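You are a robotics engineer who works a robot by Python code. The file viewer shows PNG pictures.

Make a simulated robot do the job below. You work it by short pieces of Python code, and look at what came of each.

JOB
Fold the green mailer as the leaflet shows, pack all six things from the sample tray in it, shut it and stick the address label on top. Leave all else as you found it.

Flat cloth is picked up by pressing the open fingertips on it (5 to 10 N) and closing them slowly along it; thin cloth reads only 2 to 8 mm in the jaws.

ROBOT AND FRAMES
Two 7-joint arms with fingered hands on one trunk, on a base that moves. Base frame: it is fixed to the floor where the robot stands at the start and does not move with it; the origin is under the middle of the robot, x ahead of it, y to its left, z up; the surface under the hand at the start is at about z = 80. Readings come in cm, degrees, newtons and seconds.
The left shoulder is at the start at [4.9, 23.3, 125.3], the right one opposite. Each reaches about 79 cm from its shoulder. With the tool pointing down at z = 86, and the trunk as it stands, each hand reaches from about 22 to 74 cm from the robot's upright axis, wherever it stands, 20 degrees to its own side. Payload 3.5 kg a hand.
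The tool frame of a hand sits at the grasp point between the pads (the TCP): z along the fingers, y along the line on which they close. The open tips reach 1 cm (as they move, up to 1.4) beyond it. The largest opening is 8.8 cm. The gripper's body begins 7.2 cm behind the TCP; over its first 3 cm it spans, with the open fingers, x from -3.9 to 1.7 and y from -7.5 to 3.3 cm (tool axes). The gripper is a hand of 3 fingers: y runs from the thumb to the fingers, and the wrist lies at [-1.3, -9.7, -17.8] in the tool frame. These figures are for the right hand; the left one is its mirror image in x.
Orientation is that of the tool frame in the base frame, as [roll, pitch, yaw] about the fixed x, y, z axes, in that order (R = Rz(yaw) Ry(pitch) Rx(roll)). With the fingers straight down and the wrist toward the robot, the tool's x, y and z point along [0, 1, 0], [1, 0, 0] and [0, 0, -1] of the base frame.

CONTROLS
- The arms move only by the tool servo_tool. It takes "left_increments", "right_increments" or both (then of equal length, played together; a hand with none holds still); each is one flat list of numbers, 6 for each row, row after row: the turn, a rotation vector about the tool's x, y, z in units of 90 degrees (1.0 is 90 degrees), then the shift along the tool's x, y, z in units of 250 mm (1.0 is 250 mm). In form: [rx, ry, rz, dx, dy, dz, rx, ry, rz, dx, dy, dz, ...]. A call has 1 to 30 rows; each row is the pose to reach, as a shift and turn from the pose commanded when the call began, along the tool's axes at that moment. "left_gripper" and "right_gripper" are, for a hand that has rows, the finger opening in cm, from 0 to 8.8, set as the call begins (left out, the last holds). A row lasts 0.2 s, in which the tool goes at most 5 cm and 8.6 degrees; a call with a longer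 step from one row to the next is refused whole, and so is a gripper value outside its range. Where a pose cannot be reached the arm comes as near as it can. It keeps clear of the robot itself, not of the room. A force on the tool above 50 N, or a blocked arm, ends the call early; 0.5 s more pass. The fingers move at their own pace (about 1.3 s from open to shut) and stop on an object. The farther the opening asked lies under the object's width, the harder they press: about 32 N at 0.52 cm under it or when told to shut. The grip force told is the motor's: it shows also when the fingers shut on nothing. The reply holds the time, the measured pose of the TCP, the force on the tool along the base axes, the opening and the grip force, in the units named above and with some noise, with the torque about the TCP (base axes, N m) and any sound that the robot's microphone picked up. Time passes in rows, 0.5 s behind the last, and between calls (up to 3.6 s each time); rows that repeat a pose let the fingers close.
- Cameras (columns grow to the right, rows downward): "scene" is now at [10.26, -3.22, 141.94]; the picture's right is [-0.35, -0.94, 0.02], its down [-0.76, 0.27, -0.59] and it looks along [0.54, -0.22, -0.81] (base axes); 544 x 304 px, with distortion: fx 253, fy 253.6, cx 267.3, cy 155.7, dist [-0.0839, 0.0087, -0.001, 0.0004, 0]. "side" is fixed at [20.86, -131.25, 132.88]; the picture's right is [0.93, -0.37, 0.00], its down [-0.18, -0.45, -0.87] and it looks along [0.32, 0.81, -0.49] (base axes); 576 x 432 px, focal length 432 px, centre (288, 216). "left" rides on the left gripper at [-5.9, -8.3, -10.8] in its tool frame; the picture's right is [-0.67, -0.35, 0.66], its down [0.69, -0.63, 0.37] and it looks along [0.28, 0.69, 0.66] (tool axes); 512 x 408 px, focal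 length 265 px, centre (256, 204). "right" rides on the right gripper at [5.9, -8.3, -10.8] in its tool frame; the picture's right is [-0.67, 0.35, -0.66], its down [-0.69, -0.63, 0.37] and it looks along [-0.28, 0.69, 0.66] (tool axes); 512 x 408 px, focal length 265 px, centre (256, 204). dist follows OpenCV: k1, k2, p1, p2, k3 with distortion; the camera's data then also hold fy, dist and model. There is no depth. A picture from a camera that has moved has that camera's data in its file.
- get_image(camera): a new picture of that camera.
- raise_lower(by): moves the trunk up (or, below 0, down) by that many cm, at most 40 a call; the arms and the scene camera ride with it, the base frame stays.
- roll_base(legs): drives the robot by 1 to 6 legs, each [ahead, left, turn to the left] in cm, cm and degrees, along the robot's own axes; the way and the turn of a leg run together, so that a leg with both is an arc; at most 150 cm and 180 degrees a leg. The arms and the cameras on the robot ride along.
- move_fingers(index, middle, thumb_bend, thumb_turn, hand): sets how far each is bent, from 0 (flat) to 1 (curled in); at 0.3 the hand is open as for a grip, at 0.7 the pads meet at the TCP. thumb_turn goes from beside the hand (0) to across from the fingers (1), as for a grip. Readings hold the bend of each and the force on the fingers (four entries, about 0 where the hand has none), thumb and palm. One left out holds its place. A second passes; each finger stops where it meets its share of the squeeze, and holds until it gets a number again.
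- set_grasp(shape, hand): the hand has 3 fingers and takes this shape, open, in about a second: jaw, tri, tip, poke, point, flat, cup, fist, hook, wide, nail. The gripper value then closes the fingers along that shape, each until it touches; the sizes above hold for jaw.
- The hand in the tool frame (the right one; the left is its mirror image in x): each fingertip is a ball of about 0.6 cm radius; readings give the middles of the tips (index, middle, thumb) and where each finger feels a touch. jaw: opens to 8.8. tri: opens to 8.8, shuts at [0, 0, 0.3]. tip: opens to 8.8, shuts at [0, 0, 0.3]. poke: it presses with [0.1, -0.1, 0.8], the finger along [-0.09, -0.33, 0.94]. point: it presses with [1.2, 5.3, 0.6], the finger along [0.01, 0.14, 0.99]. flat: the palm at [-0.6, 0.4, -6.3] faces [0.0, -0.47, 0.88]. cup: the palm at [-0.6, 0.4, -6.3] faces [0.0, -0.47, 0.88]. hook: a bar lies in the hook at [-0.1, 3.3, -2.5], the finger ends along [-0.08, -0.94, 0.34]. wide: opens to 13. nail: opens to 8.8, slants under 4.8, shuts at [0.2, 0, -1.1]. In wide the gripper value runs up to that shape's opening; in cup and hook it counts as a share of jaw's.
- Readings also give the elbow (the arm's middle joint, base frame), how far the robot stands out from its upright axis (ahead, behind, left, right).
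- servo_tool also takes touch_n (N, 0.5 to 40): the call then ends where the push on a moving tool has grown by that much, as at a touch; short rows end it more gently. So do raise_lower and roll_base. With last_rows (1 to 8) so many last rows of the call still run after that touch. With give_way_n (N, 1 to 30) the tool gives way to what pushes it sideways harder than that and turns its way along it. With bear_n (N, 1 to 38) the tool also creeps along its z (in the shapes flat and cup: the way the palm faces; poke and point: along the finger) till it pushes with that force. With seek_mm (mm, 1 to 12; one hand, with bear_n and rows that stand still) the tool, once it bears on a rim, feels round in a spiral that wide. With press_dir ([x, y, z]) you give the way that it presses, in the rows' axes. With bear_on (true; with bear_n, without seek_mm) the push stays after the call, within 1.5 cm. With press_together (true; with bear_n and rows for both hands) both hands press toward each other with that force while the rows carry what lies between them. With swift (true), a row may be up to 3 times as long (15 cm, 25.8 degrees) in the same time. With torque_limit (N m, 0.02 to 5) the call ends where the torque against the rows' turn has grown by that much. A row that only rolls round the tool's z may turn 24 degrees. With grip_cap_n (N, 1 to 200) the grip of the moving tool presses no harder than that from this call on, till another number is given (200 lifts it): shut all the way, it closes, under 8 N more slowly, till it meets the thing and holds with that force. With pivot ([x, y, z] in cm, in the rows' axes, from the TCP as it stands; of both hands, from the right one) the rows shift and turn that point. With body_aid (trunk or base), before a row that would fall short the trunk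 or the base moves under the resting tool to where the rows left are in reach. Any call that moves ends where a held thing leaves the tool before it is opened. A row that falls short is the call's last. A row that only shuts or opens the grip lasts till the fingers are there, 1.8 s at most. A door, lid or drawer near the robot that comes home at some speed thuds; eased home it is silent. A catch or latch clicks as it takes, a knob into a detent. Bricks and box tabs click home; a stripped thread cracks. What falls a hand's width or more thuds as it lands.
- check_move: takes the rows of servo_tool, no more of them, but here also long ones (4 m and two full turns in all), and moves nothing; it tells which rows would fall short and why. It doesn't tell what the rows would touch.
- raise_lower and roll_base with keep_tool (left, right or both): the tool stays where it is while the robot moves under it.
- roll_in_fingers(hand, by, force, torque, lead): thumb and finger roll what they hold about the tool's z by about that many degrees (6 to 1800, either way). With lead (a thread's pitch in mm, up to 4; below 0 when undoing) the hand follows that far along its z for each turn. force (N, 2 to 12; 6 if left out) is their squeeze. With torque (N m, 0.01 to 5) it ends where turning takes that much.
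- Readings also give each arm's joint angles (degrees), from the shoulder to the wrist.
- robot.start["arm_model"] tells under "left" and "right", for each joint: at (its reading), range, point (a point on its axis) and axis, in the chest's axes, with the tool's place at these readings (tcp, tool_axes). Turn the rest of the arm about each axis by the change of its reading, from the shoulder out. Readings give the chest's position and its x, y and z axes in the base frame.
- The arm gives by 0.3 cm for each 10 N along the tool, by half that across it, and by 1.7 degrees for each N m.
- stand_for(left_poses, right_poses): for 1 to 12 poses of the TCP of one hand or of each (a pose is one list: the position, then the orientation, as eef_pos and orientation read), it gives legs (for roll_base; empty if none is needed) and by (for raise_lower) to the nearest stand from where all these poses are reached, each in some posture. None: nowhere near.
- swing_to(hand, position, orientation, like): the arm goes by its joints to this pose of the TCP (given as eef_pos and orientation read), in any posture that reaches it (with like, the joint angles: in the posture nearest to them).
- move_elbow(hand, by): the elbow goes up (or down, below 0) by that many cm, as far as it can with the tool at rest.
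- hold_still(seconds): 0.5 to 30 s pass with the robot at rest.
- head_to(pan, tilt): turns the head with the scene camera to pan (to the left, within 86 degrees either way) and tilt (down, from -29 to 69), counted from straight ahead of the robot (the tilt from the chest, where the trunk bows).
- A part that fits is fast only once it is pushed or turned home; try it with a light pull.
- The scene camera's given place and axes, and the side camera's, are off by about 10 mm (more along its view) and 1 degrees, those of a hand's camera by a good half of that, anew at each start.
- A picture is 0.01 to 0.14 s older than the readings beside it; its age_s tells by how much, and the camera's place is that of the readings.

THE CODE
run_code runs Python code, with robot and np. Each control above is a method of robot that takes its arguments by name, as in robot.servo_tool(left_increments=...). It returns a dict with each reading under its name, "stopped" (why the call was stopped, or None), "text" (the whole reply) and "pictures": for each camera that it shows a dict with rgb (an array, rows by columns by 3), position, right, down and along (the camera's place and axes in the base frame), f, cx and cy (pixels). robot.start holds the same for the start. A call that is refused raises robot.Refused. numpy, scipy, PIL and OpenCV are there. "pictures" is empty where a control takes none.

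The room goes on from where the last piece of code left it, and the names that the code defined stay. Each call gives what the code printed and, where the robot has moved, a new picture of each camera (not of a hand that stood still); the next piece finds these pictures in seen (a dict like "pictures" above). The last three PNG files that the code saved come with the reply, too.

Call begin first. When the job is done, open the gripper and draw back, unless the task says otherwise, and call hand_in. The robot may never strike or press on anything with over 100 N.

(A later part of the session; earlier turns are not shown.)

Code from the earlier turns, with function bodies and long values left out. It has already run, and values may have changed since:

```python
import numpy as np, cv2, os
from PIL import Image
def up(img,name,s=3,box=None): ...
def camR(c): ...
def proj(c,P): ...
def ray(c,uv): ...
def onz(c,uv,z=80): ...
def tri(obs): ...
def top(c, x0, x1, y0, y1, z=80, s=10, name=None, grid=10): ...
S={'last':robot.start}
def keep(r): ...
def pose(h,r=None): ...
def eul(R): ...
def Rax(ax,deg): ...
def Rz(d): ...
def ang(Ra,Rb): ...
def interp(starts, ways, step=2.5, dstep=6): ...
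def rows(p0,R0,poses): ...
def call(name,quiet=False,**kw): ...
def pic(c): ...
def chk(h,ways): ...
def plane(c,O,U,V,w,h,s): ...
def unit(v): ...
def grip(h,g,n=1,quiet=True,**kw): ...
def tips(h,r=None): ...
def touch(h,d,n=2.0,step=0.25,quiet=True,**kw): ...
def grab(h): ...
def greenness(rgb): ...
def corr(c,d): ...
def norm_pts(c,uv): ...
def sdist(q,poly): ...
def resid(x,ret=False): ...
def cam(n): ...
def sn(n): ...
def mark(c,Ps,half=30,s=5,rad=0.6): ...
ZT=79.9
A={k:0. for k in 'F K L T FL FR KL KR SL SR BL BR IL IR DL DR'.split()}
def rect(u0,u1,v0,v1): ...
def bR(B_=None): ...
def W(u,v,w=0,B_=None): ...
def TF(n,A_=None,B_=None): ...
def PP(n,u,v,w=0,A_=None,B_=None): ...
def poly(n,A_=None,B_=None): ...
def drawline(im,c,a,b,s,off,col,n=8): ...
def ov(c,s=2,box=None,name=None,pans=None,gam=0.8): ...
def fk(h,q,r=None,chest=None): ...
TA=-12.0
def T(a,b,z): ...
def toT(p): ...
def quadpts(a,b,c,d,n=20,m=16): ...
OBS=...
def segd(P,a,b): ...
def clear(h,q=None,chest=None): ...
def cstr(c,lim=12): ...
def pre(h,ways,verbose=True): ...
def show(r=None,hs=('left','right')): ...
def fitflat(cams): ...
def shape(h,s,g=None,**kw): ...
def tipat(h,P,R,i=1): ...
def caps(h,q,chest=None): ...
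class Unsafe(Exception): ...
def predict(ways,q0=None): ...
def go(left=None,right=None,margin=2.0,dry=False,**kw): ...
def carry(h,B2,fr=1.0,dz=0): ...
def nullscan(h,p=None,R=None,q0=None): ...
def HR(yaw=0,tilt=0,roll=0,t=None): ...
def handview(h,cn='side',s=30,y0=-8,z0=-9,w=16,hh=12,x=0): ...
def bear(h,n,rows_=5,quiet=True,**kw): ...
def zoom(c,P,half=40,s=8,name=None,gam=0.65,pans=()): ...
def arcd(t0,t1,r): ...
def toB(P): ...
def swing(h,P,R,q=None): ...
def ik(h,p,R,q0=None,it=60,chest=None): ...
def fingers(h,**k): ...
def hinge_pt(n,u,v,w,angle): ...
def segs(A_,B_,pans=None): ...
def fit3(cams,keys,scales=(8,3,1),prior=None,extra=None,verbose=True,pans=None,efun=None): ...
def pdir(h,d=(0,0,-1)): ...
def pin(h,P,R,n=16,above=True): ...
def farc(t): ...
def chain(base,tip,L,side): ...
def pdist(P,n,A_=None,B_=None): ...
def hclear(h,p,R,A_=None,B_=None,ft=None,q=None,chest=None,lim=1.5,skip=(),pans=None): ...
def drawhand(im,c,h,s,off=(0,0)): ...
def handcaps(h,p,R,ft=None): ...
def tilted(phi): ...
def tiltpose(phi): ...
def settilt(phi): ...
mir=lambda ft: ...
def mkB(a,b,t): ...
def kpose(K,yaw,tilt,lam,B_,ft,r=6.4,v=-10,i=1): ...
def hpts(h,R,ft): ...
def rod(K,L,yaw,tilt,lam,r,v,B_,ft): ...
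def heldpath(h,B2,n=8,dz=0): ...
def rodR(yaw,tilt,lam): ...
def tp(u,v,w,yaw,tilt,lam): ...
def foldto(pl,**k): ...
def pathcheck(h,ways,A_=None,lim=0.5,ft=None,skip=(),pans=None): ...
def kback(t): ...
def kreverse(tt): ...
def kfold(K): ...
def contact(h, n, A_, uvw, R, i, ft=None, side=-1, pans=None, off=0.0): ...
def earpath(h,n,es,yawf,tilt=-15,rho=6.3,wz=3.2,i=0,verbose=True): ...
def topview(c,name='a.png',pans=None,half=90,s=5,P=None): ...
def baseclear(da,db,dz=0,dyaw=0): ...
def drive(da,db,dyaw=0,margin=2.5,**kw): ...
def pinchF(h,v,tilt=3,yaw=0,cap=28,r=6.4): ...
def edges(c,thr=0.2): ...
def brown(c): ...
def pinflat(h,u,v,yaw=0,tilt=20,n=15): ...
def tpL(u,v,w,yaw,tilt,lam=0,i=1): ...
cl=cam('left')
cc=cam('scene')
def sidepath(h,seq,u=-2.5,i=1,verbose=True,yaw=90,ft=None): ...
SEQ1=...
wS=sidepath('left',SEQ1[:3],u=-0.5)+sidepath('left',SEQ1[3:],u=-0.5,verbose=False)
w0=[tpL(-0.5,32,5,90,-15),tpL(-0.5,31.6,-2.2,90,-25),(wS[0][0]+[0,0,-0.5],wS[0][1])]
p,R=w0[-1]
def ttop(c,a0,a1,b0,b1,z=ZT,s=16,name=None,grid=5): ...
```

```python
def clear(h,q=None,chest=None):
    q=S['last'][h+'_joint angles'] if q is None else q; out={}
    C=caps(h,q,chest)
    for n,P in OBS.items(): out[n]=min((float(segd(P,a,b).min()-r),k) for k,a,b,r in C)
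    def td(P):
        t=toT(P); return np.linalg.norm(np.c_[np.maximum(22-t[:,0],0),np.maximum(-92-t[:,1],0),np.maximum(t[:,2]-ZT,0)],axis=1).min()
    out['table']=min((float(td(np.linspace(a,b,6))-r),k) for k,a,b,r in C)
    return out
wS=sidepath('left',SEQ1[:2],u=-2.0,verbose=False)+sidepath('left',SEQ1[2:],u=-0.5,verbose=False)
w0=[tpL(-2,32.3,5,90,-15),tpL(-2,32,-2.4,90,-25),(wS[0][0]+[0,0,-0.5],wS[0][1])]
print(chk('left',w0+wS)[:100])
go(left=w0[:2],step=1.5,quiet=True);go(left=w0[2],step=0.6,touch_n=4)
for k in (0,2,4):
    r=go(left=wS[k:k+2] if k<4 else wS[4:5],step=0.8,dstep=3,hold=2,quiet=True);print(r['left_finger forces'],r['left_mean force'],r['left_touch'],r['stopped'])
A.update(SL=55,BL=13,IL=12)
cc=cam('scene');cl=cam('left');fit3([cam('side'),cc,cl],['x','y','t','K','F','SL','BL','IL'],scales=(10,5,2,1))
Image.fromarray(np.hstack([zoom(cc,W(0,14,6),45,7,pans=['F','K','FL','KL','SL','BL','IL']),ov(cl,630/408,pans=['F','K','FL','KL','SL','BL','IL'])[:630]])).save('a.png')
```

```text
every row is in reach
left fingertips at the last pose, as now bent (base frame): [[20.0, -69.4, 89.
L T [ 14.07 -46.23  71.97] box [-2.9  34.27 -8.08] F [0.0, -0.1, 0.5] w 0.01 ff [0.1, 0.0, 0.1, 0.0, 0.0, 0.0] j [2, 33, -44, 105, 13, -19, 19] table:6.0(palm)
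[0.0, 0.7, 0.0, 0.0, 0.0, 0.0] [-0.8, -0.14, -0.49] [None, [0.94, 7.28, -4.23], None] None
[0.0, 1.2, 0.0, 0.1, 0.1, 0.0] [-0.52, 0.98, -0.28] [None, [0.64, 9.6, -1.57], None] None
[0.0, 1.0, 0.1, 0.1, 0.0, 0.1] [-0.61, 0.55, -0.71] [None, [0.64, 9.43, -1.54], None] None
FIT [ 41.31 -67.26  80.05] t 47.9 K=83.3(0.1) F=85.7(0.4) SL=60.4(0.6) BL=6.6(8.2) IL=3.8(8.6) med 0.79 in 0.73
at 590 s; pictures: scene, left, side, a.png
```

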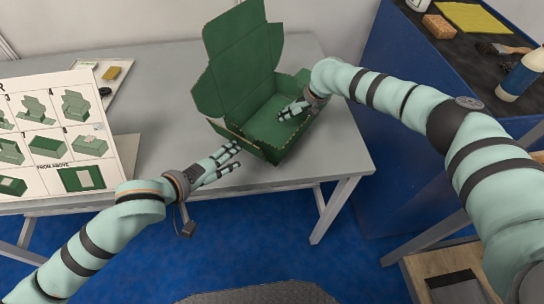

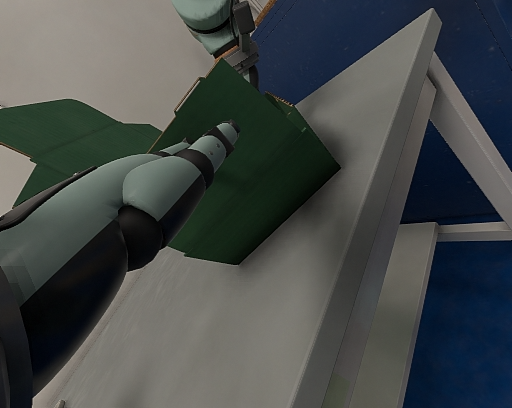

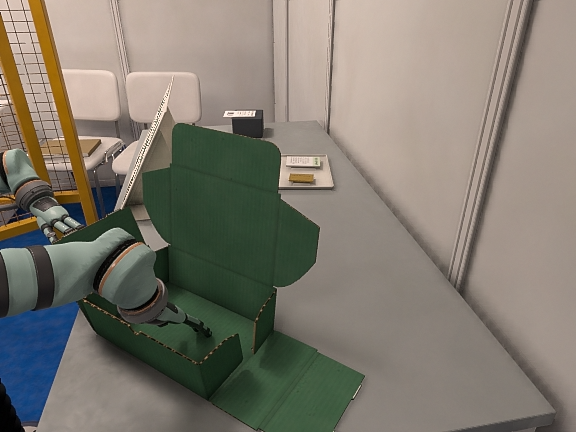

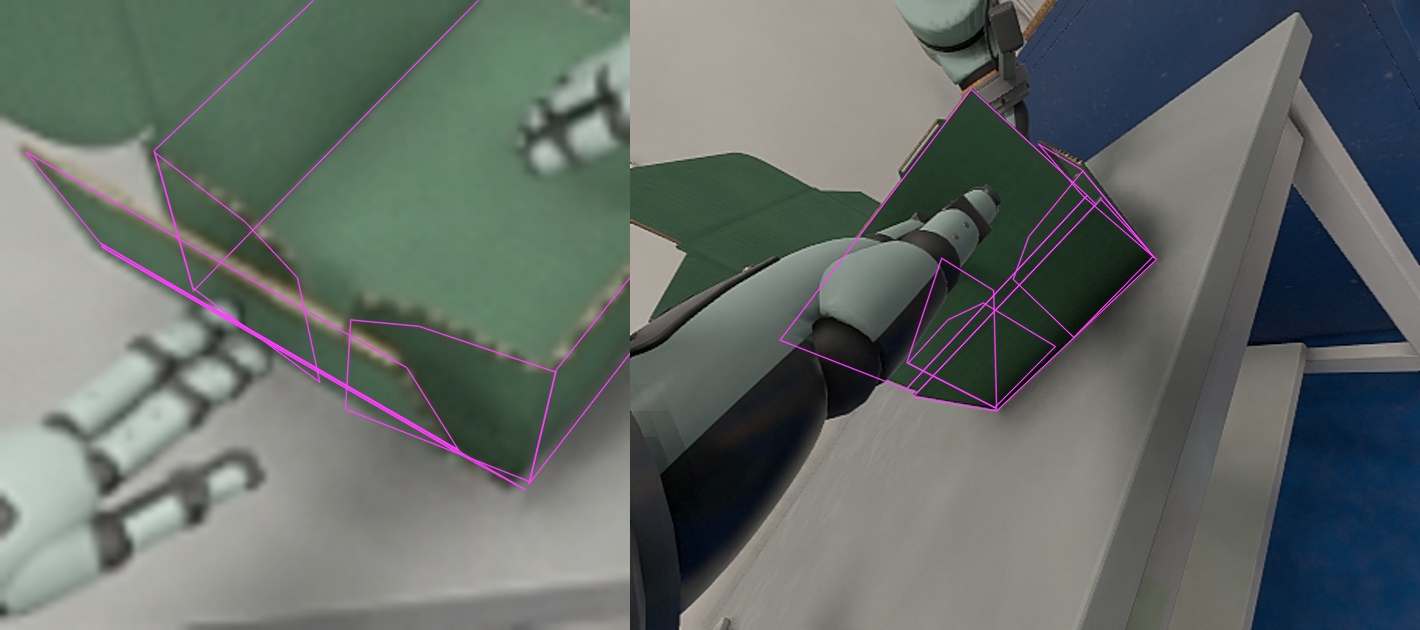

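```python
for k in range(5,11):
    r=go(left=wS[k],step=0.7,dstep=3,hold=2,quiet=True);print(SEQ1[k],r['left_finger forces'],r['left_mean force'],r['right_mean force'],r['stopped'])
A.update(SL=90,BL=46,IL=44,FL=90,KL=90)
cc=cam('scene');cl=cam('left');cs=cam('side');fit3([cs,cc,cl],['x','y','t','K','F','SL','BL','IL'],scales=(6,3,1))
PL_=['F','K','FL','KL','SL','BL','IL']
Image.fromarray(np.hstack([zoom(cc,W(0,10,6),45,7,pans=PL_),ov(cl,630/408,pans=PL_)[:630]])).save('a.png')
```

```text
(70, 25, 4.5, -20) [0.0, 0.7, 0.0, 0.1, 0.0, 0.0] [-0.36, 0.82, 0.16] [-0.78, -0.12, 14.48] None
(82, 27, 4.5, -18) [0.0, 0.9, 0.0, 0.0, 0.0, 0.0] [-0.27, 0.63, -0.22] [-0.22, -0.06, 14.94] None
(90, 32, 4.6, -16) [0.0, 1.7, 0.1, 0.1, 0.1, 0.0] [-1.52, 1.19, -0.59] [0.7, -0.07, 14.94] None
(90, 50, 4.8, -12) [0.0, 2.2, 0.1, 0.0, 0.0, 0.0] [-1.32, 1.64, 0.78] [-0.27, -0.27, 14.63] None
(90, 70, 5, -8) [0.0, 2.3, 0.1, 0.0, 0.1, 0.0] [-1.12, 1.61, 1.4] [-0.1, -0.58, 14.47] None
(90, 90, 5, -5) [0.0, 2.3, 0.0, 0.0, 0.0, 0.1] [-0.76, 0.69, 1.85] [0.03, -0.07, 14.55] None
FIT [ 41.27 -67.08  80.05] t 47.7 K=83.8(0.2) F=84.7(0.3) SL=91.1(0.9) BL=43.3(7.9) IL=41.6(8.3) med 0.75 in 0.78
at 598 s; pictures: scene, left, side, a.png
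```

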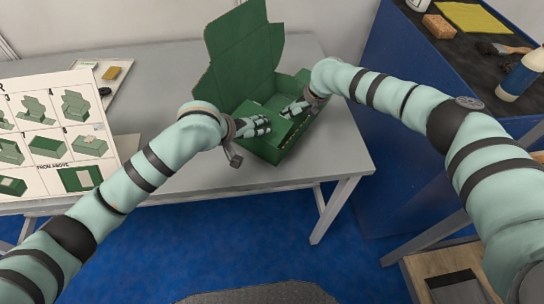

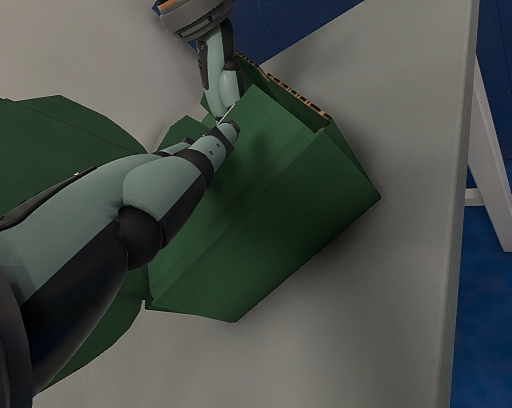

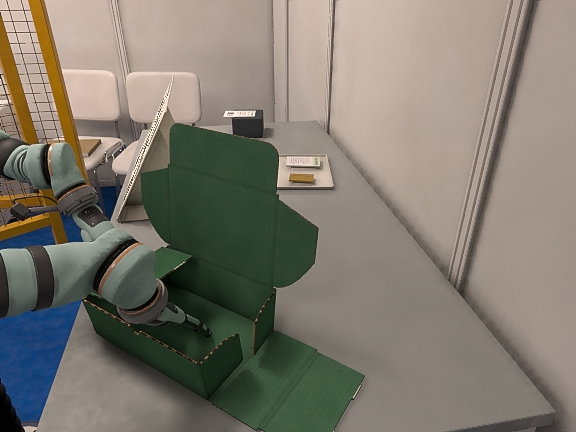

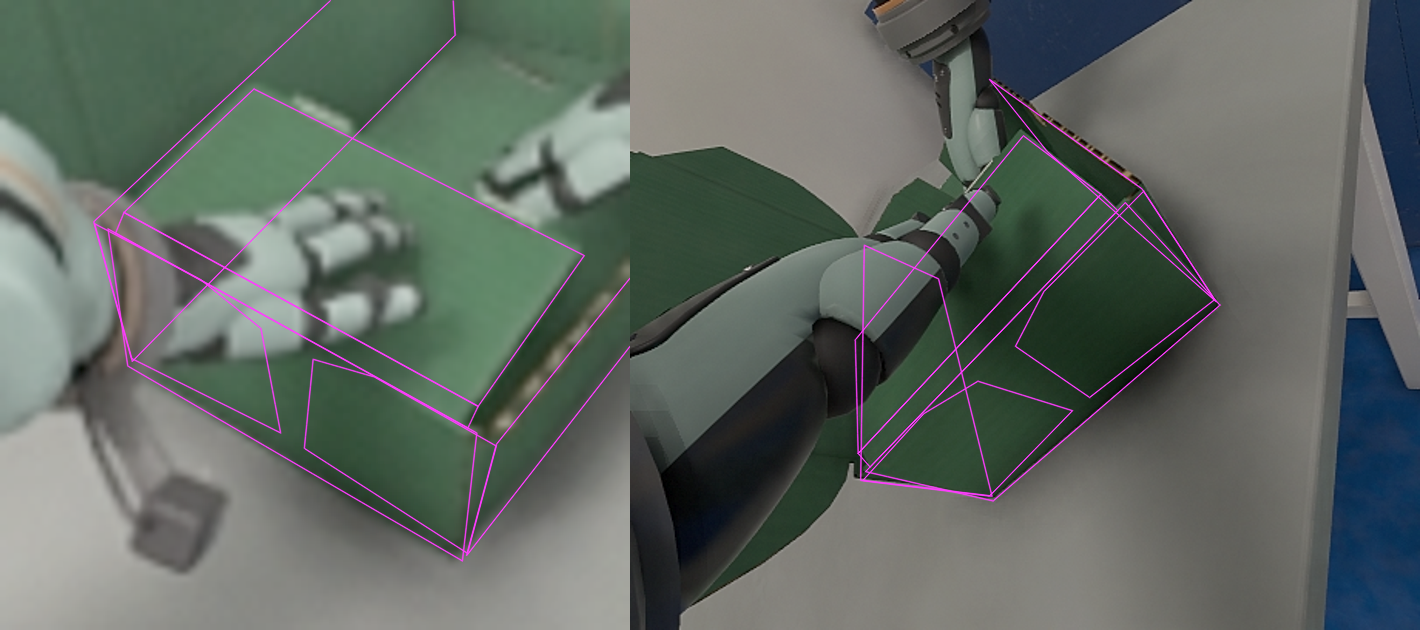

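```python
wb=sidepath('left',[(90,70,5,-8),(86,50,4.8,-12),(75,40,4.6,-16),(62,35,4.5,-18),(48,30,4.5,-20)],u=-0.5,verbose=False)
go(left=wb,step=1.2,quiet=True)
p,R=pose('left');go(left=(p+bR()@[0,7,4],R),quiet=True)
shape('left','jaw',7.0)
A.update(SL=65,BL=22,IL=22,FL=85,KL=85)
cc=cam('scene');cl=cam('left');cs=cam('side');fit3([cs,cc,cl],['x','y','t','K','F','SL','BL','IL'],scales=(15,6,3,1),prior={'BL':8,'IL':8})
Image.fromarray(np.hstack([zoom(cc,W(0,13,6),45,7,pans=PL_),ov(cl,630/408,pans=PL_)[:630]])).save('a.png');print(S['last']['left_fingertips'])
```

```text
FIT [ 41.31 -67.    80.05] t 47.5 K=84.4(0.1) F=85.5(0.4) SL=65.0(0.8) BL=20.8(3.8) IL=20.8(3.8) med 0.59 in 0.84
[[-0.53, 4.03, 0.31], [0.92, 4.06, 0.22], [-0.03, -4.21, 0.2]]
at 604 s; pictures: scene, left, side, a.png
```

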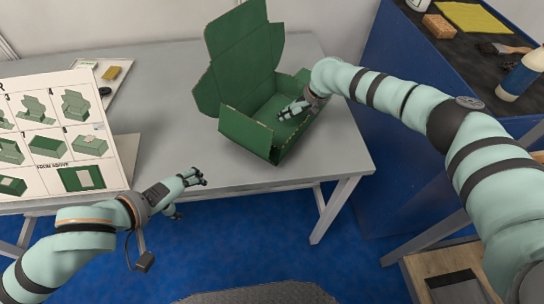

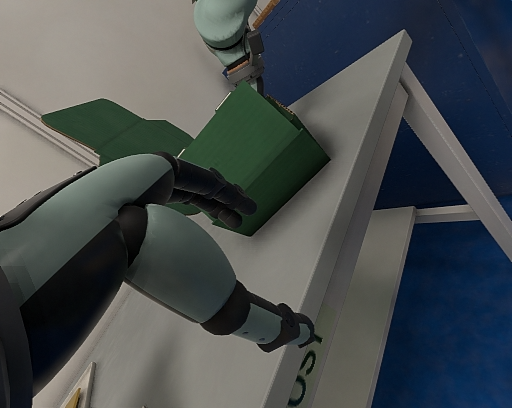

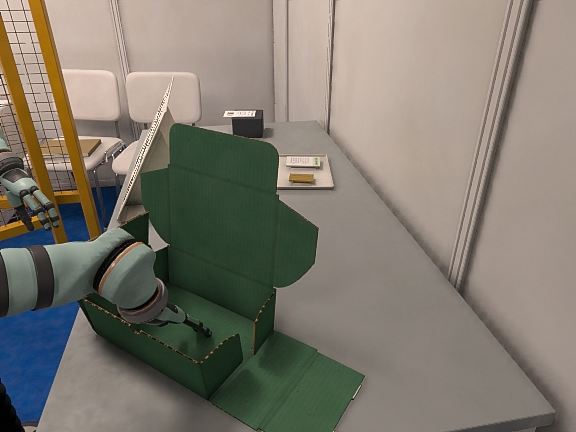

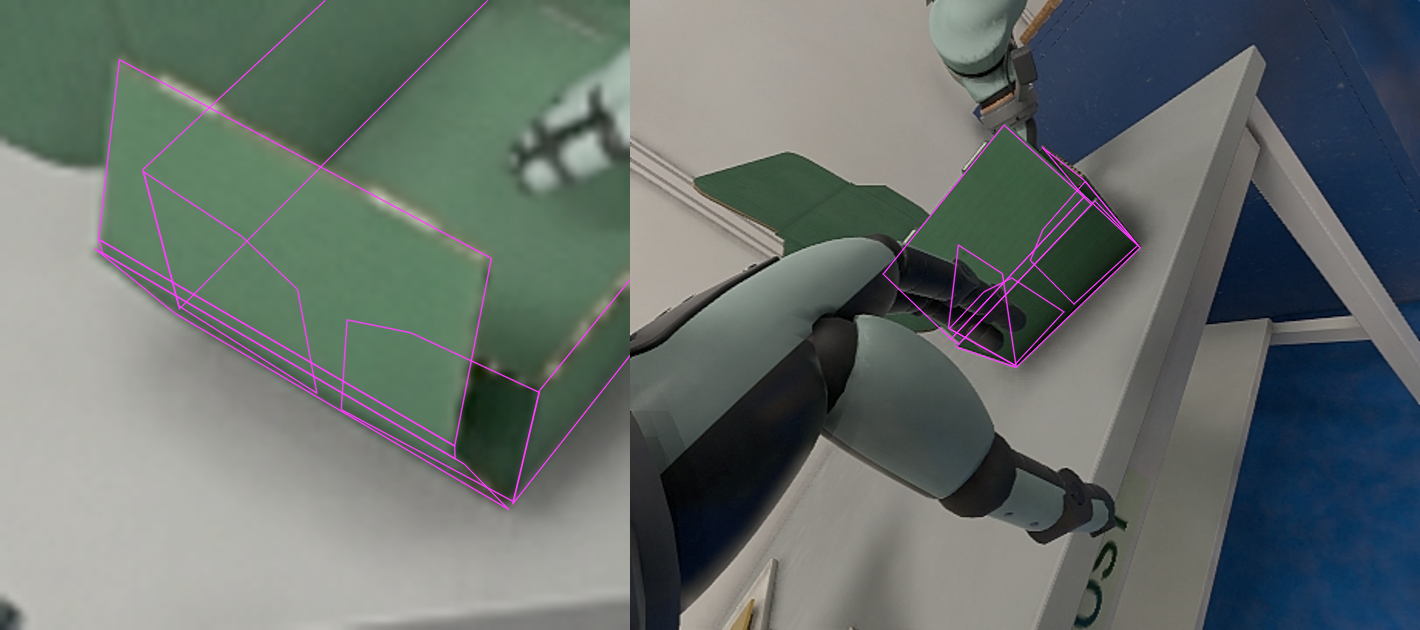

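```python
def rollpose(h,psi,rho=5.0,wth=None,u=0,thd=0.9,dF=0.0):
    s=1 if h=='left' else -1; b=np.radians(psi*.5); a=np.radians(psi)
    H=np.array([-0.85*np.sin(b),8.3+0.85*np.cos(b)]); F=H+rho*np.array([-np.sin(a),np.cos(a)])+(0.9+dF)*np.array([np.cos(a),np.sin(a)])
    if wth is None: wth=np.interp(psi,[90,120,150,180],[4.6,4.1,3.8,3.6])
    Th=np.array([thd,wth]); d=F-Th; op=np.linalg.norm(d)-1.2; tilt=-np.degrees(np.arctan2(d[1],-d[0])); m=(F+Th)/2
    R=HR(-s*90,tilt); p=W(u,s*(12.55+m[0]),m[1])-R[:,2]*0.27
    return p,R,op,tilt
w2=sidepath('left',[(55,36,5,-34),(66,42,5,-35),(80,48,5,-36),(90,60,5,-37),(90,75,5,-38)],u=0.7)
for psi in (90,105,120,135,150,165,180):
    p,R,op,tilt=rollpose('left',psi);A_=dict(A,SL=90,BL=psi/2,IL=psi/2,FL=90,KL=90);ft=np.array([[-.55,op/2+.6,.3],[.9,op/2+.6,.3],[0,-op/2-.6,.25]])
    q,e=ik('left',p,R);print(psi,round(op,1),round(tilt),q.astype(int),hclear('left',p,R,A_,ft=ft,lim=0.6))
print(pathcheck('left',w2[:1]))
go(left=w2[0],step=1.8,quiet=True)
r=go(left=w2[1:]+[rollpose('left',90)[:2]],step=0.7,dstep=3,hold=2)
```

```text
(55, 36) mid1 [ 0.7 28.1] [ 23  29 -38 115  29 -44  29] 0.0  mut 15.7 {}
(66, 42) idx2 [-0.8 26.5] [ 27  25 -38 110  28 -43  29] 0.0  mut 13.0 {}
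(80, 48) idx2 [-0.7 26.5] [ 32  21 -39 102  27 -40  28] 0.0  mut 10.7 {}
(90, 60) idx2 [-0.7 26.5] [ 35  17 -40  92  25 -34  26] 0.0  mut 9.3 {}
(90, 75) idx2 [-0.7 26.6] [ 35  15 -40  88  22 -29  24] 0.0  mut 8.1 {'SL/th2': 0.6}
90 7.1 -39 [ 36  15 -41  85  21 -25  23] {'SL/th2': 0.1, 'IL/idx2': 0.3, 'IL/mid2': 0.3}
105 6.6 -31 [ 39  15 -43  85  27 -35  26] {'SL/th2': 0.1, 'SL/th1': 0.6, 'IL/idx2': 0.3, 'IL/mid2': 0.3}
120 5.8 -24 [ 42  15 -44  83  34 -43  27] {'SL/th2': 0.1, 'IL/idx2': 0.2, 'IL/mid2': 0.2}
135 4.9 -17 [ 46  15 -45  81  40 -52  29] {'SL/th2': 0.1, 'IL/idx2': 0.2, 'IL/mid2': 0.2}
150 3.9 -10 [ 49  14 -45  78  47 -61  30] {'SL/th2': 0.1, 'IL/idx2': 0.2, 'IL/mid2': 0.2}
165 2.7 -2 [ 53  12 -46  74  54 -69  32] {'SL/th2': 0.1, 'SL/th1': 0.5, 'SL/th0': 0.6, 'BL/th0': 0.6, 'IL/idx2': 0.2, 'IL/mid2': 0.2}
180 1.5 6 [ 57  10 -46  68  60 -77  33] {'SL/th2': 0.1, 'SL/th1': 0.3, 'SL/th0': 0.1, 'BL/th1': 0.5, 'BL/th0': 0.1, 'IL/idx2': 0.1, 'IL/mid2': 0.1}
{}
L T [ 33.74 -59.9   87.66] box [ 0.12 10.37  7.61] F [-0.52, 0.07, 1.86] w 7.02 ff [0.6, 1.3, 0.0, 0.0, 0.0, 0.1] j [35, 15, -41, 87, 22, -26, 23]
at 611 s; pictures: scene, left, side
```

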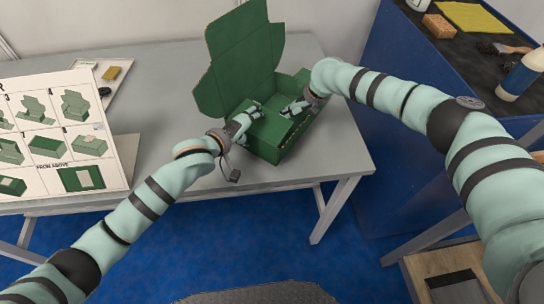

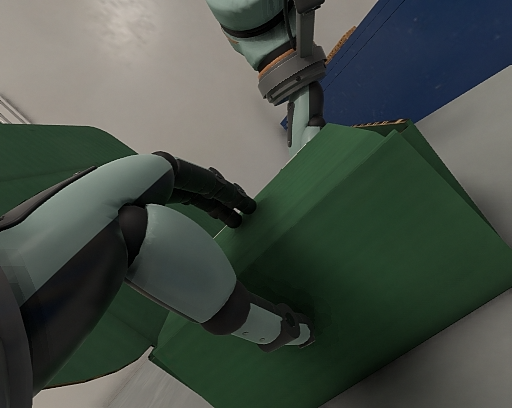

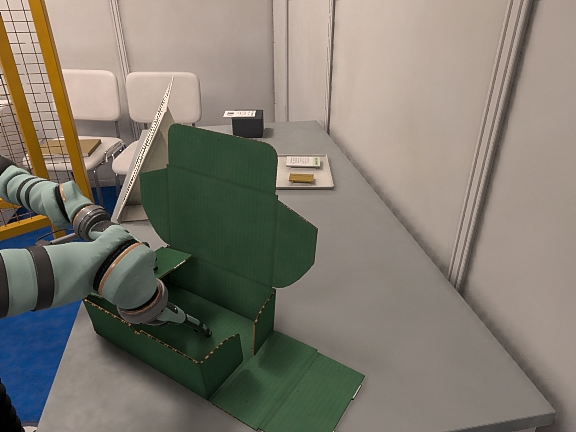

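```python
def rollstep(h,psi,cap=10,**k):
    p,R,op,tilt=rollpose(h,psi,rho=np.interp(psi,[90,180],[5,4.8]),wth=np.interp(psi,[90,120,150,180],[4.6,4.0,3.5,3.1]),**k)
    r=go(**{h:(p,R),h[0]+'g':float(op)},step=0.4,dstep=3,hold=3,quiet=True,grip_cap_n=cap)
    ex=[l for l in r['text'].split('\n') if 'sound' in l or 'click' in l or 'hear' in l]
    print(psi,'op %.1f'%op,r[h+'_grip_width'],r[h+'_finger forces'],r[h+'_mean force'],r['stopped'],ex); return r
for psi in (102,114,126,138,150): rollstep('left',psi,dF=-0.1)
A.update(SL=90,BL=78,IL=72,FL=90,KL=90)
cc=cam('scene');cl=cam('left');cs=cam('side');cr=cam('right')
Image.fromarray(np.hstack([zoom(cs,W(0,11,5),60,5.25,pans=PL_),ov(cl,630/408,pans=PL_)[:630]])).save('a.png')
```

```text
102 op 6.6 6.38 [1.5, 0.5, 0.0, 0.0, 0.8, 0.1] [0.16, 0.66, 3.3] None []
114 op 6.1 5.83 [1.7, 0.3, 0.0, 0.1, 1.2, 0.0] [-1.15, -0.09, 2.91] None []
126 op 5.4 5.13 [1.5, 0.2, 0.0, 0.0, 1.7, 0.0] [0.02, 1.56, 2.97] None []
138 op 4.6 4.22 [1.6, 0.6, 0.0, 0.0, 0.6, 0.0] [0.5, -0.9, 1.72] None []
150 op 3.8 3.5 [1.8, 0.3, 0.0, 0.0, 0.8, 0.1] [0.35, -0.13, 1.82] None []
at 619 s; pictures: scene, left, side, a.png
```

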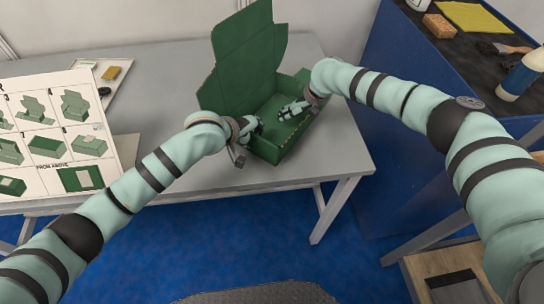

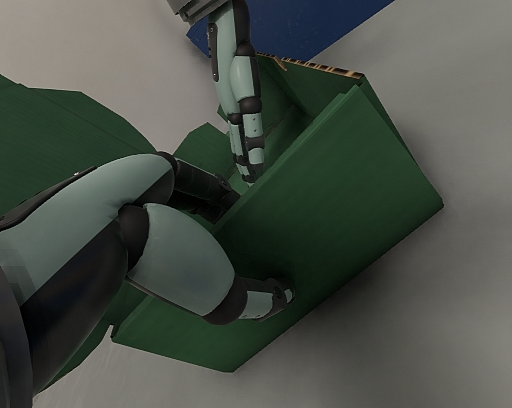

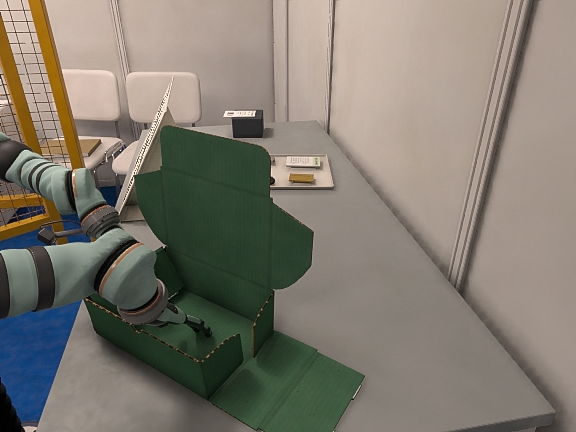

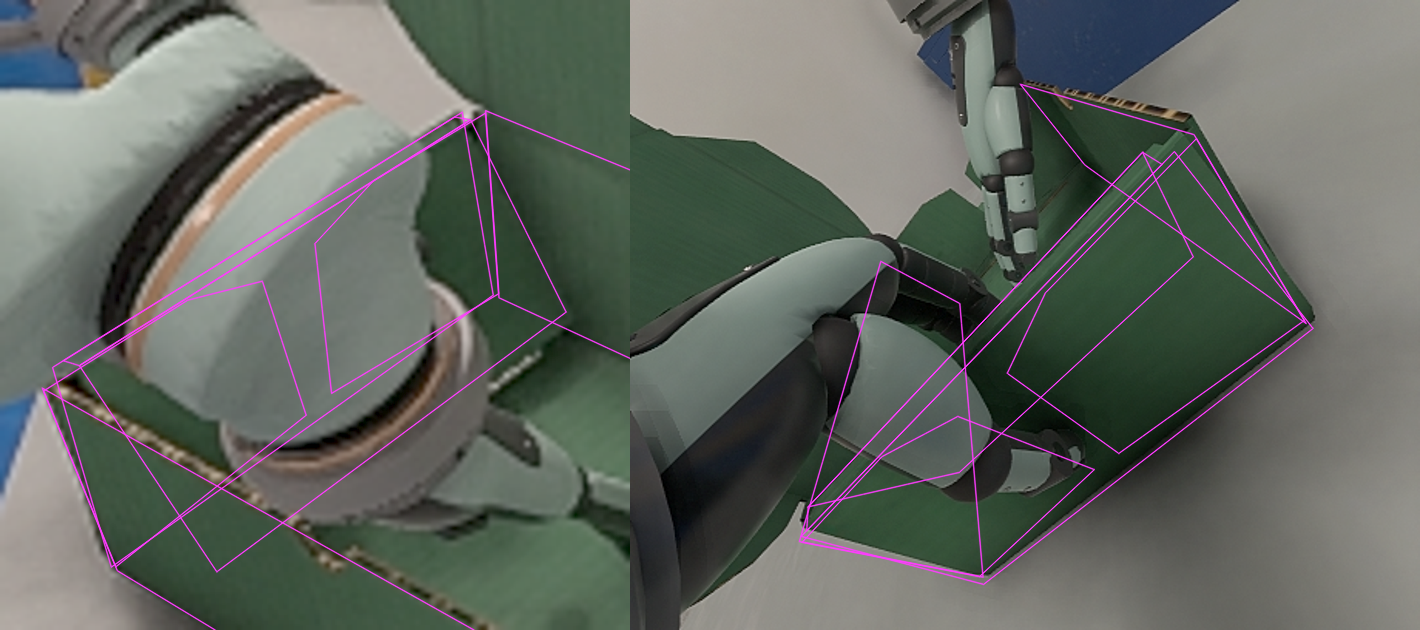

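```python
for psi in (160,170,180): r=rollstep('left',psi,dF=-0.1,cap=12)
r=grip('left',0,grip_cap_n=14);show(r,('left',));print(r['text'][-600:])
```

```text
160 op 3.0 2.85 [1.6, 0.1, 0.0, 0.0, 0.6, 0.0] [-0.77, 1.22, 1.32] None []
170 op 2.2 2.29 [4.3, 1.6, 0.0, 0.0, 4.0, 0.0] [0.14, -1.15, 2.51] None []
180 op 1.4 2.36 [11.1, 5.0, 0.2, 0.0, 6.8, 0.0] [4.76, -6.47, 5.29] None []
L T [ 32.23 -58.79  83.96] box [-0.09 12.24  3.91] F [4.96, -6.76, 5.24] w 2.28 ff [11.7, 5.7, 0.0, 0.0, 7.9, 0.0] j [47, 16, -46, 82, 47, -61, 31] 
5.8, 0.0, 0.0, 0.0, 0.0]
right_fingertips: [[1.0, 8.05, -2.09], [-0.96, 8.91, -1.61], [3.35, 4.72, -4.02]]
right_touch: [-, [-0.89, 8.99, -1.35], -]
right_joint angles: [68.1, 40.7, -71.0, 59.2, 101.2, -65.1, 5.2]
right_elbow: [-7.47, -89.99, 110.35]
left joints allow a turn about the tool's z of: [80.0, -60.0]
trunk travel left (down, up): [-26.5, 19.0]
robot x, y, heading: [-31.88, -48.53, -11.9]
stands out: [67.0, 24.8, 34.1, 42.1]
chest position: [-32.01, -48.64, 118.8]
chest axes: [[0.9738, -0.2048, -0.0983], [0.2059, 0.9786, 0.0008], [0.0961, -0.021, 0.9952]]
head pan, tilt: [-7.9, 50.0]
at 624 s; pictures: scene, left, side
```

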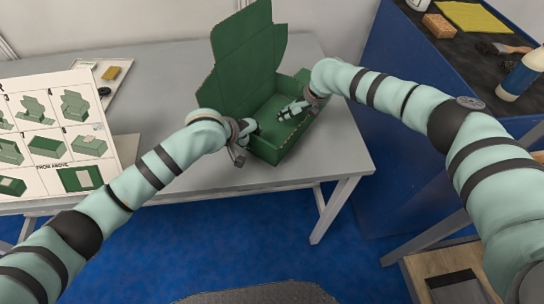

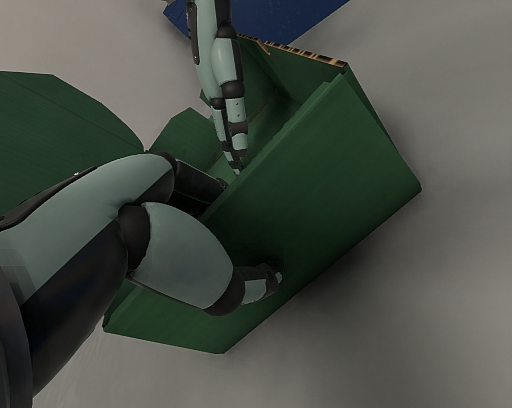

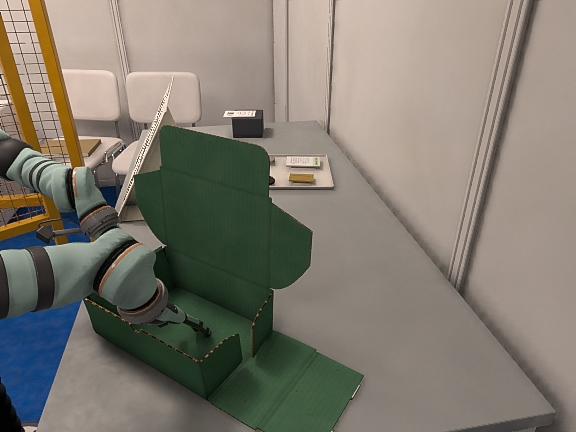

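```python
print(toB(tips('left')),S['last']['left_touch'])
p,R=pose('left')
r=keep(robot.servo_tool(left_increments=rows(p,R,[(p+bR()@[0,-0.3,0.2],R),(p+bR()@[0,-0.45,0.4],R)]+[(p+bR()@[0,-0.45,0.45],R)]*3)));show(r,('left',))
for cap in (20,27):
    r=grip('left',0,n=4,grip_cap_n=cap);show(r,('left',));print(toB(tips('left')))
    if r['left_grip_width']<1.6: break
```

```text
[[-0.63 10.32  3.84]
 [ 0.93 10.28  3.91]
 [-0.06 13.34  3.64]] [[-0.57, 1.57, 0.44], [0.93, 1.65, 0.41], [0.03, -0.73, 0.23]]
L T [ 32.4  -58.9   83.98] box [-0.05 12.04  3.93] F [1.16, -3.28, -0.93] w 2.05 ff [9.3, 3.2, 0.1, 0.0, 9.7, 0.0] j [48, 15, -45, 81, 47, -62, 32] 
L T [ 32.41 -58.92  84.  ] box [-0.06 12.02  3.95] F [0.44, -2.31, -1.6] w 1.92 ff [11.7, 4.9, 0.1, 0.0, 16.6, 0.1] j [48, 15, -45, 81, 47, -62, 32] 
[[-0.53 10.41  3.87]
 [ 0.8  10.37  3.88]
 [-0.11 13.23  3.49]]
L T [ 32.46 -59.03  83.91] box [-0.11 11.91  3.86] F [-1.08, -0.19, -2.4] w 1.58 ff [15.2, 6.3, 0.0, 0.0, 23.1, 0.1] j [48, 15, -45, 81, 47, -62, 32] 
[[-0.43 10.47  3.82]
 [ 0.89 10.54  3.75]
 [-0.01 13.08  3.46]]
at 627 s; pictures: scene, left, side
```

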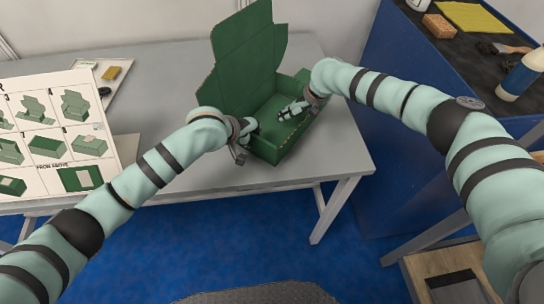

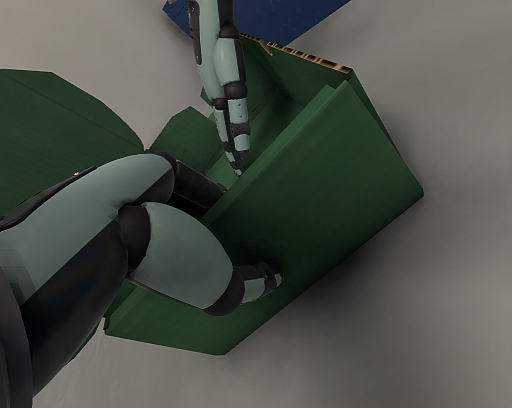

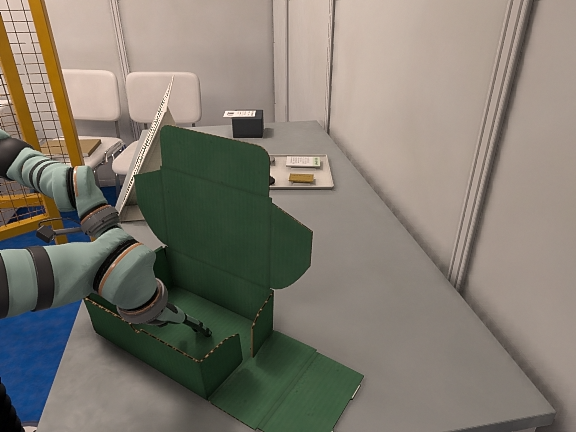

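```python
r=grip('left',0,n=4,grip_cap_n=200);show(r,('left',));print(toB(tips('left')),r['left_finger_force'])
p,R=pose('left')
r=keep(robot.servo_tool(left_increments=rows(p,R,[(p+[0,0,0.15],R),(p+[0,0,0.3],R)]+[(p+[0,0,0.3],R)]*3)));show(r);print(toB(tips('left')))
```

```text
L T [ 32.5  -58.87  83.98] box [ 0.04 11.99  3.93] F [-2.62, 3.38, -3.28] w 1.02 ff [15.6, 6.8, 0.1, 0.1, 27.5, 0.0] j [48, 15, -45, 81, 47, -62, 32] 
[[-0.53 11.13  3.98]
 [ 0.94 11.02  3.97]
 [ 0.01 12.71  3.8 ]] 32.0
L T [ 32.44 -58.89  84.18] box [-0.02 12.02  4.13] F [-2.6, 3.79, -5.73] w 1.01 ff [15.4, 7.6, 0.1, 0.0, 27.3, 0.0] j [48, 15, -45, 81, 47, -63, 32] 
R T [ 37.72 -74.47  81.94] box [-7.93 -2.4   1.89] F [0.58, -2.06, 15.67] w 8.06 ff [0.0, 15.8, 0.0, 0.1, 0.1, 0.0] j [68, 40, -71, 59, 100, -64, 6] table:5.5(palm)
[[-0.58 11.16  4.18]
 [ 0.8  10.99  4.18]
 [-0.   12.68  3.86]]
at 631 s; pictures: scene, left, side
```

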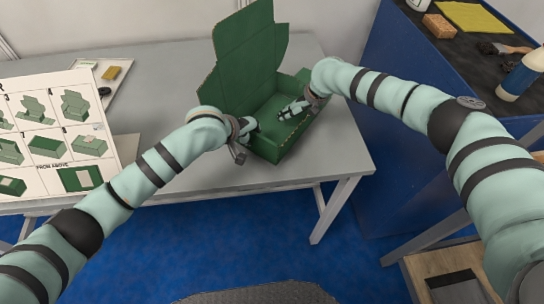

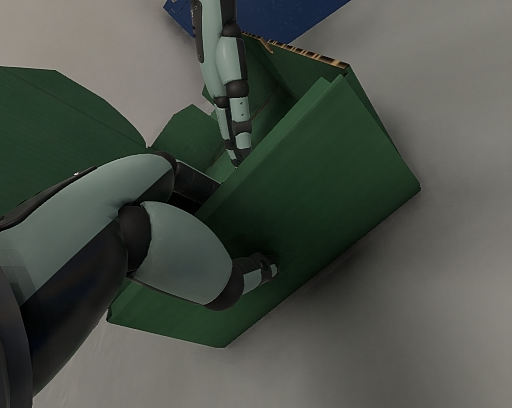

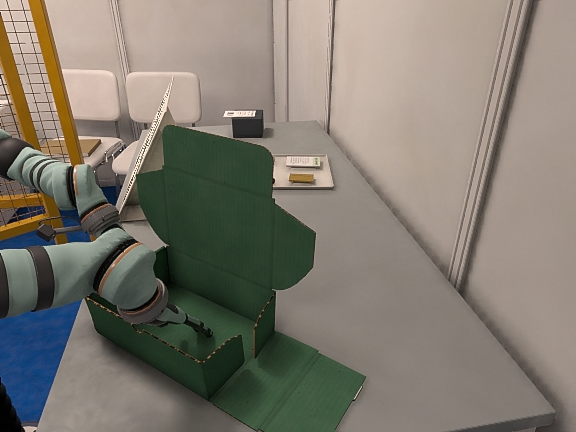

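```python
LOG=[]
_keep=keep
def keep(r):
    if r is not None and 'text' in r:
        ex=[l for l in r['text'].split('\n') if not l.startswith(('left_','right_','time_s','trunk travel','robot x','stands out','chest ','head pan','left joints allow','right joints allow','stopped'))]
        ex=[l for l in ex if l.strip()]
        if ex: LOG.append((r.get('time_s'),ex)); print('  [note]',ex)
    return _keep(r)
p,R=pose('left')
r=keep(robot.servo_tool(left_increments=rows(p,R,[(p+bR()@[0,0.15,-0.3],R),(p+bR()@[0,0.25,-0.6],R),(p+bR()@[0,0.25,-0.8],R)]+[(p+bR()@[0,0.25,-0.8],R)]*3)));show(r,('left',));print(toB(tips('left')))
p,R=pose('left')
r=keep(robot.servo_tool(left_increments=rows(p,R,[(p+bR()@[0,0,0.2],R)]*3)));show(r,('left',))
for g in (1.6,2.3,3.2):
    r=grip('left',g,n=4);show(r,('left',))
```

```text
L T [ 32.32 -58.74  83.84] box [ 0.01 12.21  3.79] F [0.63, 1.05, 7.01] w 0.97 ff [17.9, 10.8, 0.0, 0.0, 29.0, 0.1] j [47, 15, -45, 82, 47, -62, 32] 
[[-0.49 11.2   3.73]
 [ 1.15 11.31  3.78]
 [ 0.11 12.79  3.68]]
L T [ 32.3  -58.76  83.86] box [-0.01 12.21  3.81] F [1.73, 0.44, 3.71] w 0.97 ff [18.1, 10.7, 0.0, 0.0, 28.1, 0.1] j [47, 15, -45, 82, 47, -62, 32] 
  [note] ['heard: click, click, click, click']
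L T [ 32.39 -58.75  83.81] box [ 0.05 12.15  3.76] F [-0.07, 0.32, 0.09] w 1.46 ff [0.1, 0.0, 0.0, 0.1, 0.0, 0.0] j [47, 16, -45, 82, 47, -62, 32] 
  >> heard: click, click, click, click
L T [ 32.37 -58.76  83.81] box [ 0.03 12.15  3.76] F [-0.09, -0.05, -0.01] w 2.09 ff [0.0, 0.0, 0.0, 0.0, 0.0, 0.1] j [47, 16, -45, 82, 47, -62, 32] 
L T [ 32.38 -58.75  83.81] box [ 0.05 12.15  3.76] F [-0.02, 0.19, 0.06] w 2.95 ff [0.0, 0.0, 0.0, 0.1, 0.0, 0.0] j [47, 16, -45, 82, 47, -62, 32]
at 639 s; pictures: scene, left, side
```

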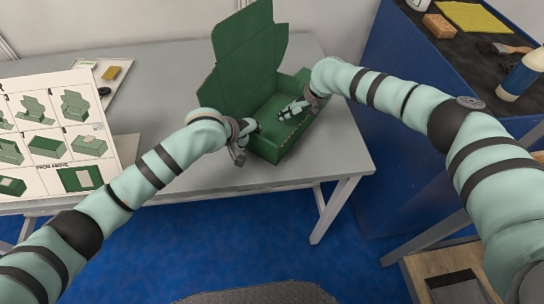

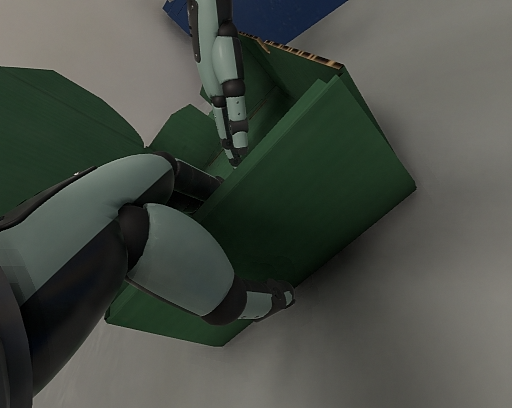

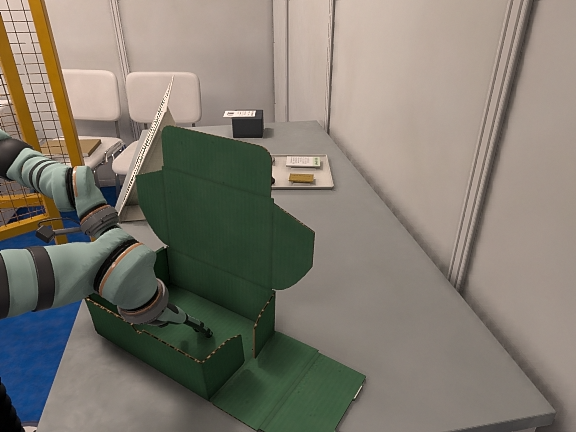

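```python
A.update(SL=90,BL=90,IL=90,FL=90,KL=90,K=89,F=88)
p,R=pose('left');go(left=[(p+[0,0,7.5],R),(p+bR()@[0,10,12],R)],quiet=True)
p,R=pose('right');go(right=[(p+[0,0,2],R),(p+bR()@[-1,0,11],R)],quiet=True)
Rr=HR(35,15);go(right=(W(-7,-8,17),Rr))
cc=cam('scene');cl=cam('left');cs=cam('side');cr=cam('right');fit3([cs,cc,cl],['x','y','t','K','L','F','SL','FR','KR'],scales=(6,3,1))
ov(cr,2,name='a.png',pans=[]);
```

```text
R T [ 42.64 -77.71  96.96] box [-7.   -8.22 16.91] F [-0.1, -0.1, 0.2] w 8.06 ff [0.1, 0.0, 0.0, 0.1, 0.0, 0.1] j [83, 34, -56, 27, 127, -102, -42] 
  [note] ['taken']
  [note] ['taken']
  [note] ['taken']
  [note] ['taken']
FIT [ 41.03 -67.36  80.05] t 47.4 K=86.1(0.9) L=0.9(1.3) F=87.4(0.4) SL=89.8(0.7) FR=90.4(3.1) KR=80.5(0.6) med 0.70 in 0.75
at 645 s; pictures: scene, right, left, side, a.png
```

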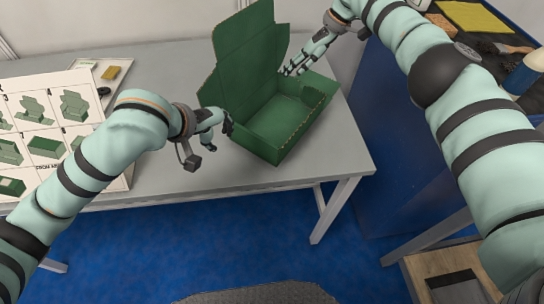

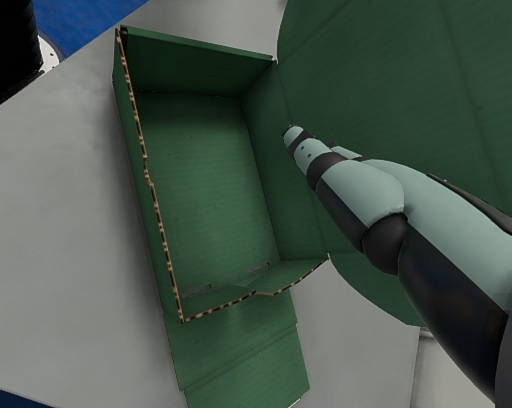

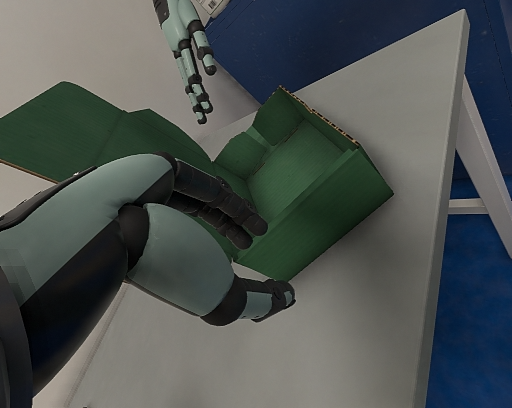

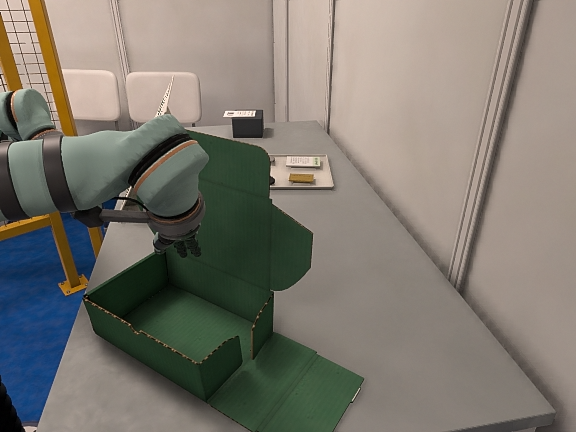

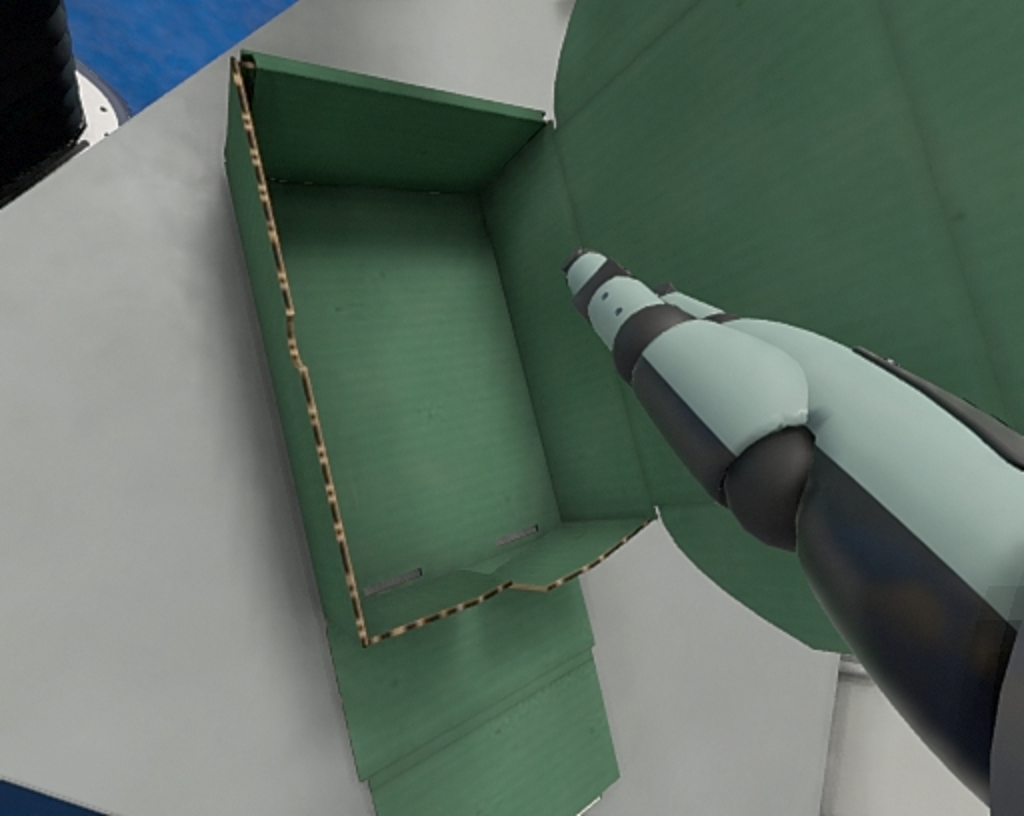

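```python
def keep(r):
    if r is not None and 'text' in r:
        ex=[l for l in r['text'].split('\n') if l.startswith('heard') or 'left the' in l or 'bump' in l]
        if ex: LOG.append((r.get('time_s'),ex)); print('  [note]',ex)
    return _keep(r)
A['FR']=88
go(left=(T(17,-38,103),HR(-25,5,t=TA)),quiet=True)
go(right=(W(-8,-4.5,15),HR(0,8)),quiet=True)
shape('right','jaw',4.0)
pinchF('right',-4.5,yaw=-2,tilt=3)
w=heldpath('right',mkB(41,-63,-52),n=12,dz=0.15);print(go(right=w,dry=True));print(chk('right',w)[:300])
```

```text
R T [ 38.62 -76.69  86.37] box [-8.5  -4.53  6.32] F [-0.21, 0.21, -0.17] w 0.01 ff [18.0, 6.7, 0.0, 0.0, 24.9, 0.0] j [61, 52, -61, 72, 102, -54, -6] 
DRY right ikerr 0.0 [  72   18  -70   74   85 -128  166] table:11.1(palm) mutual 8.6
[]
every row is in reach
right fingertips at the last pose, as now bent (base frame): [[19.8, -64.5, 86.2], [18.5, -65.2, 86.3], [19.0, -63.9, 86.4]]
at 655 s; pictures: scene, right, left, side
```

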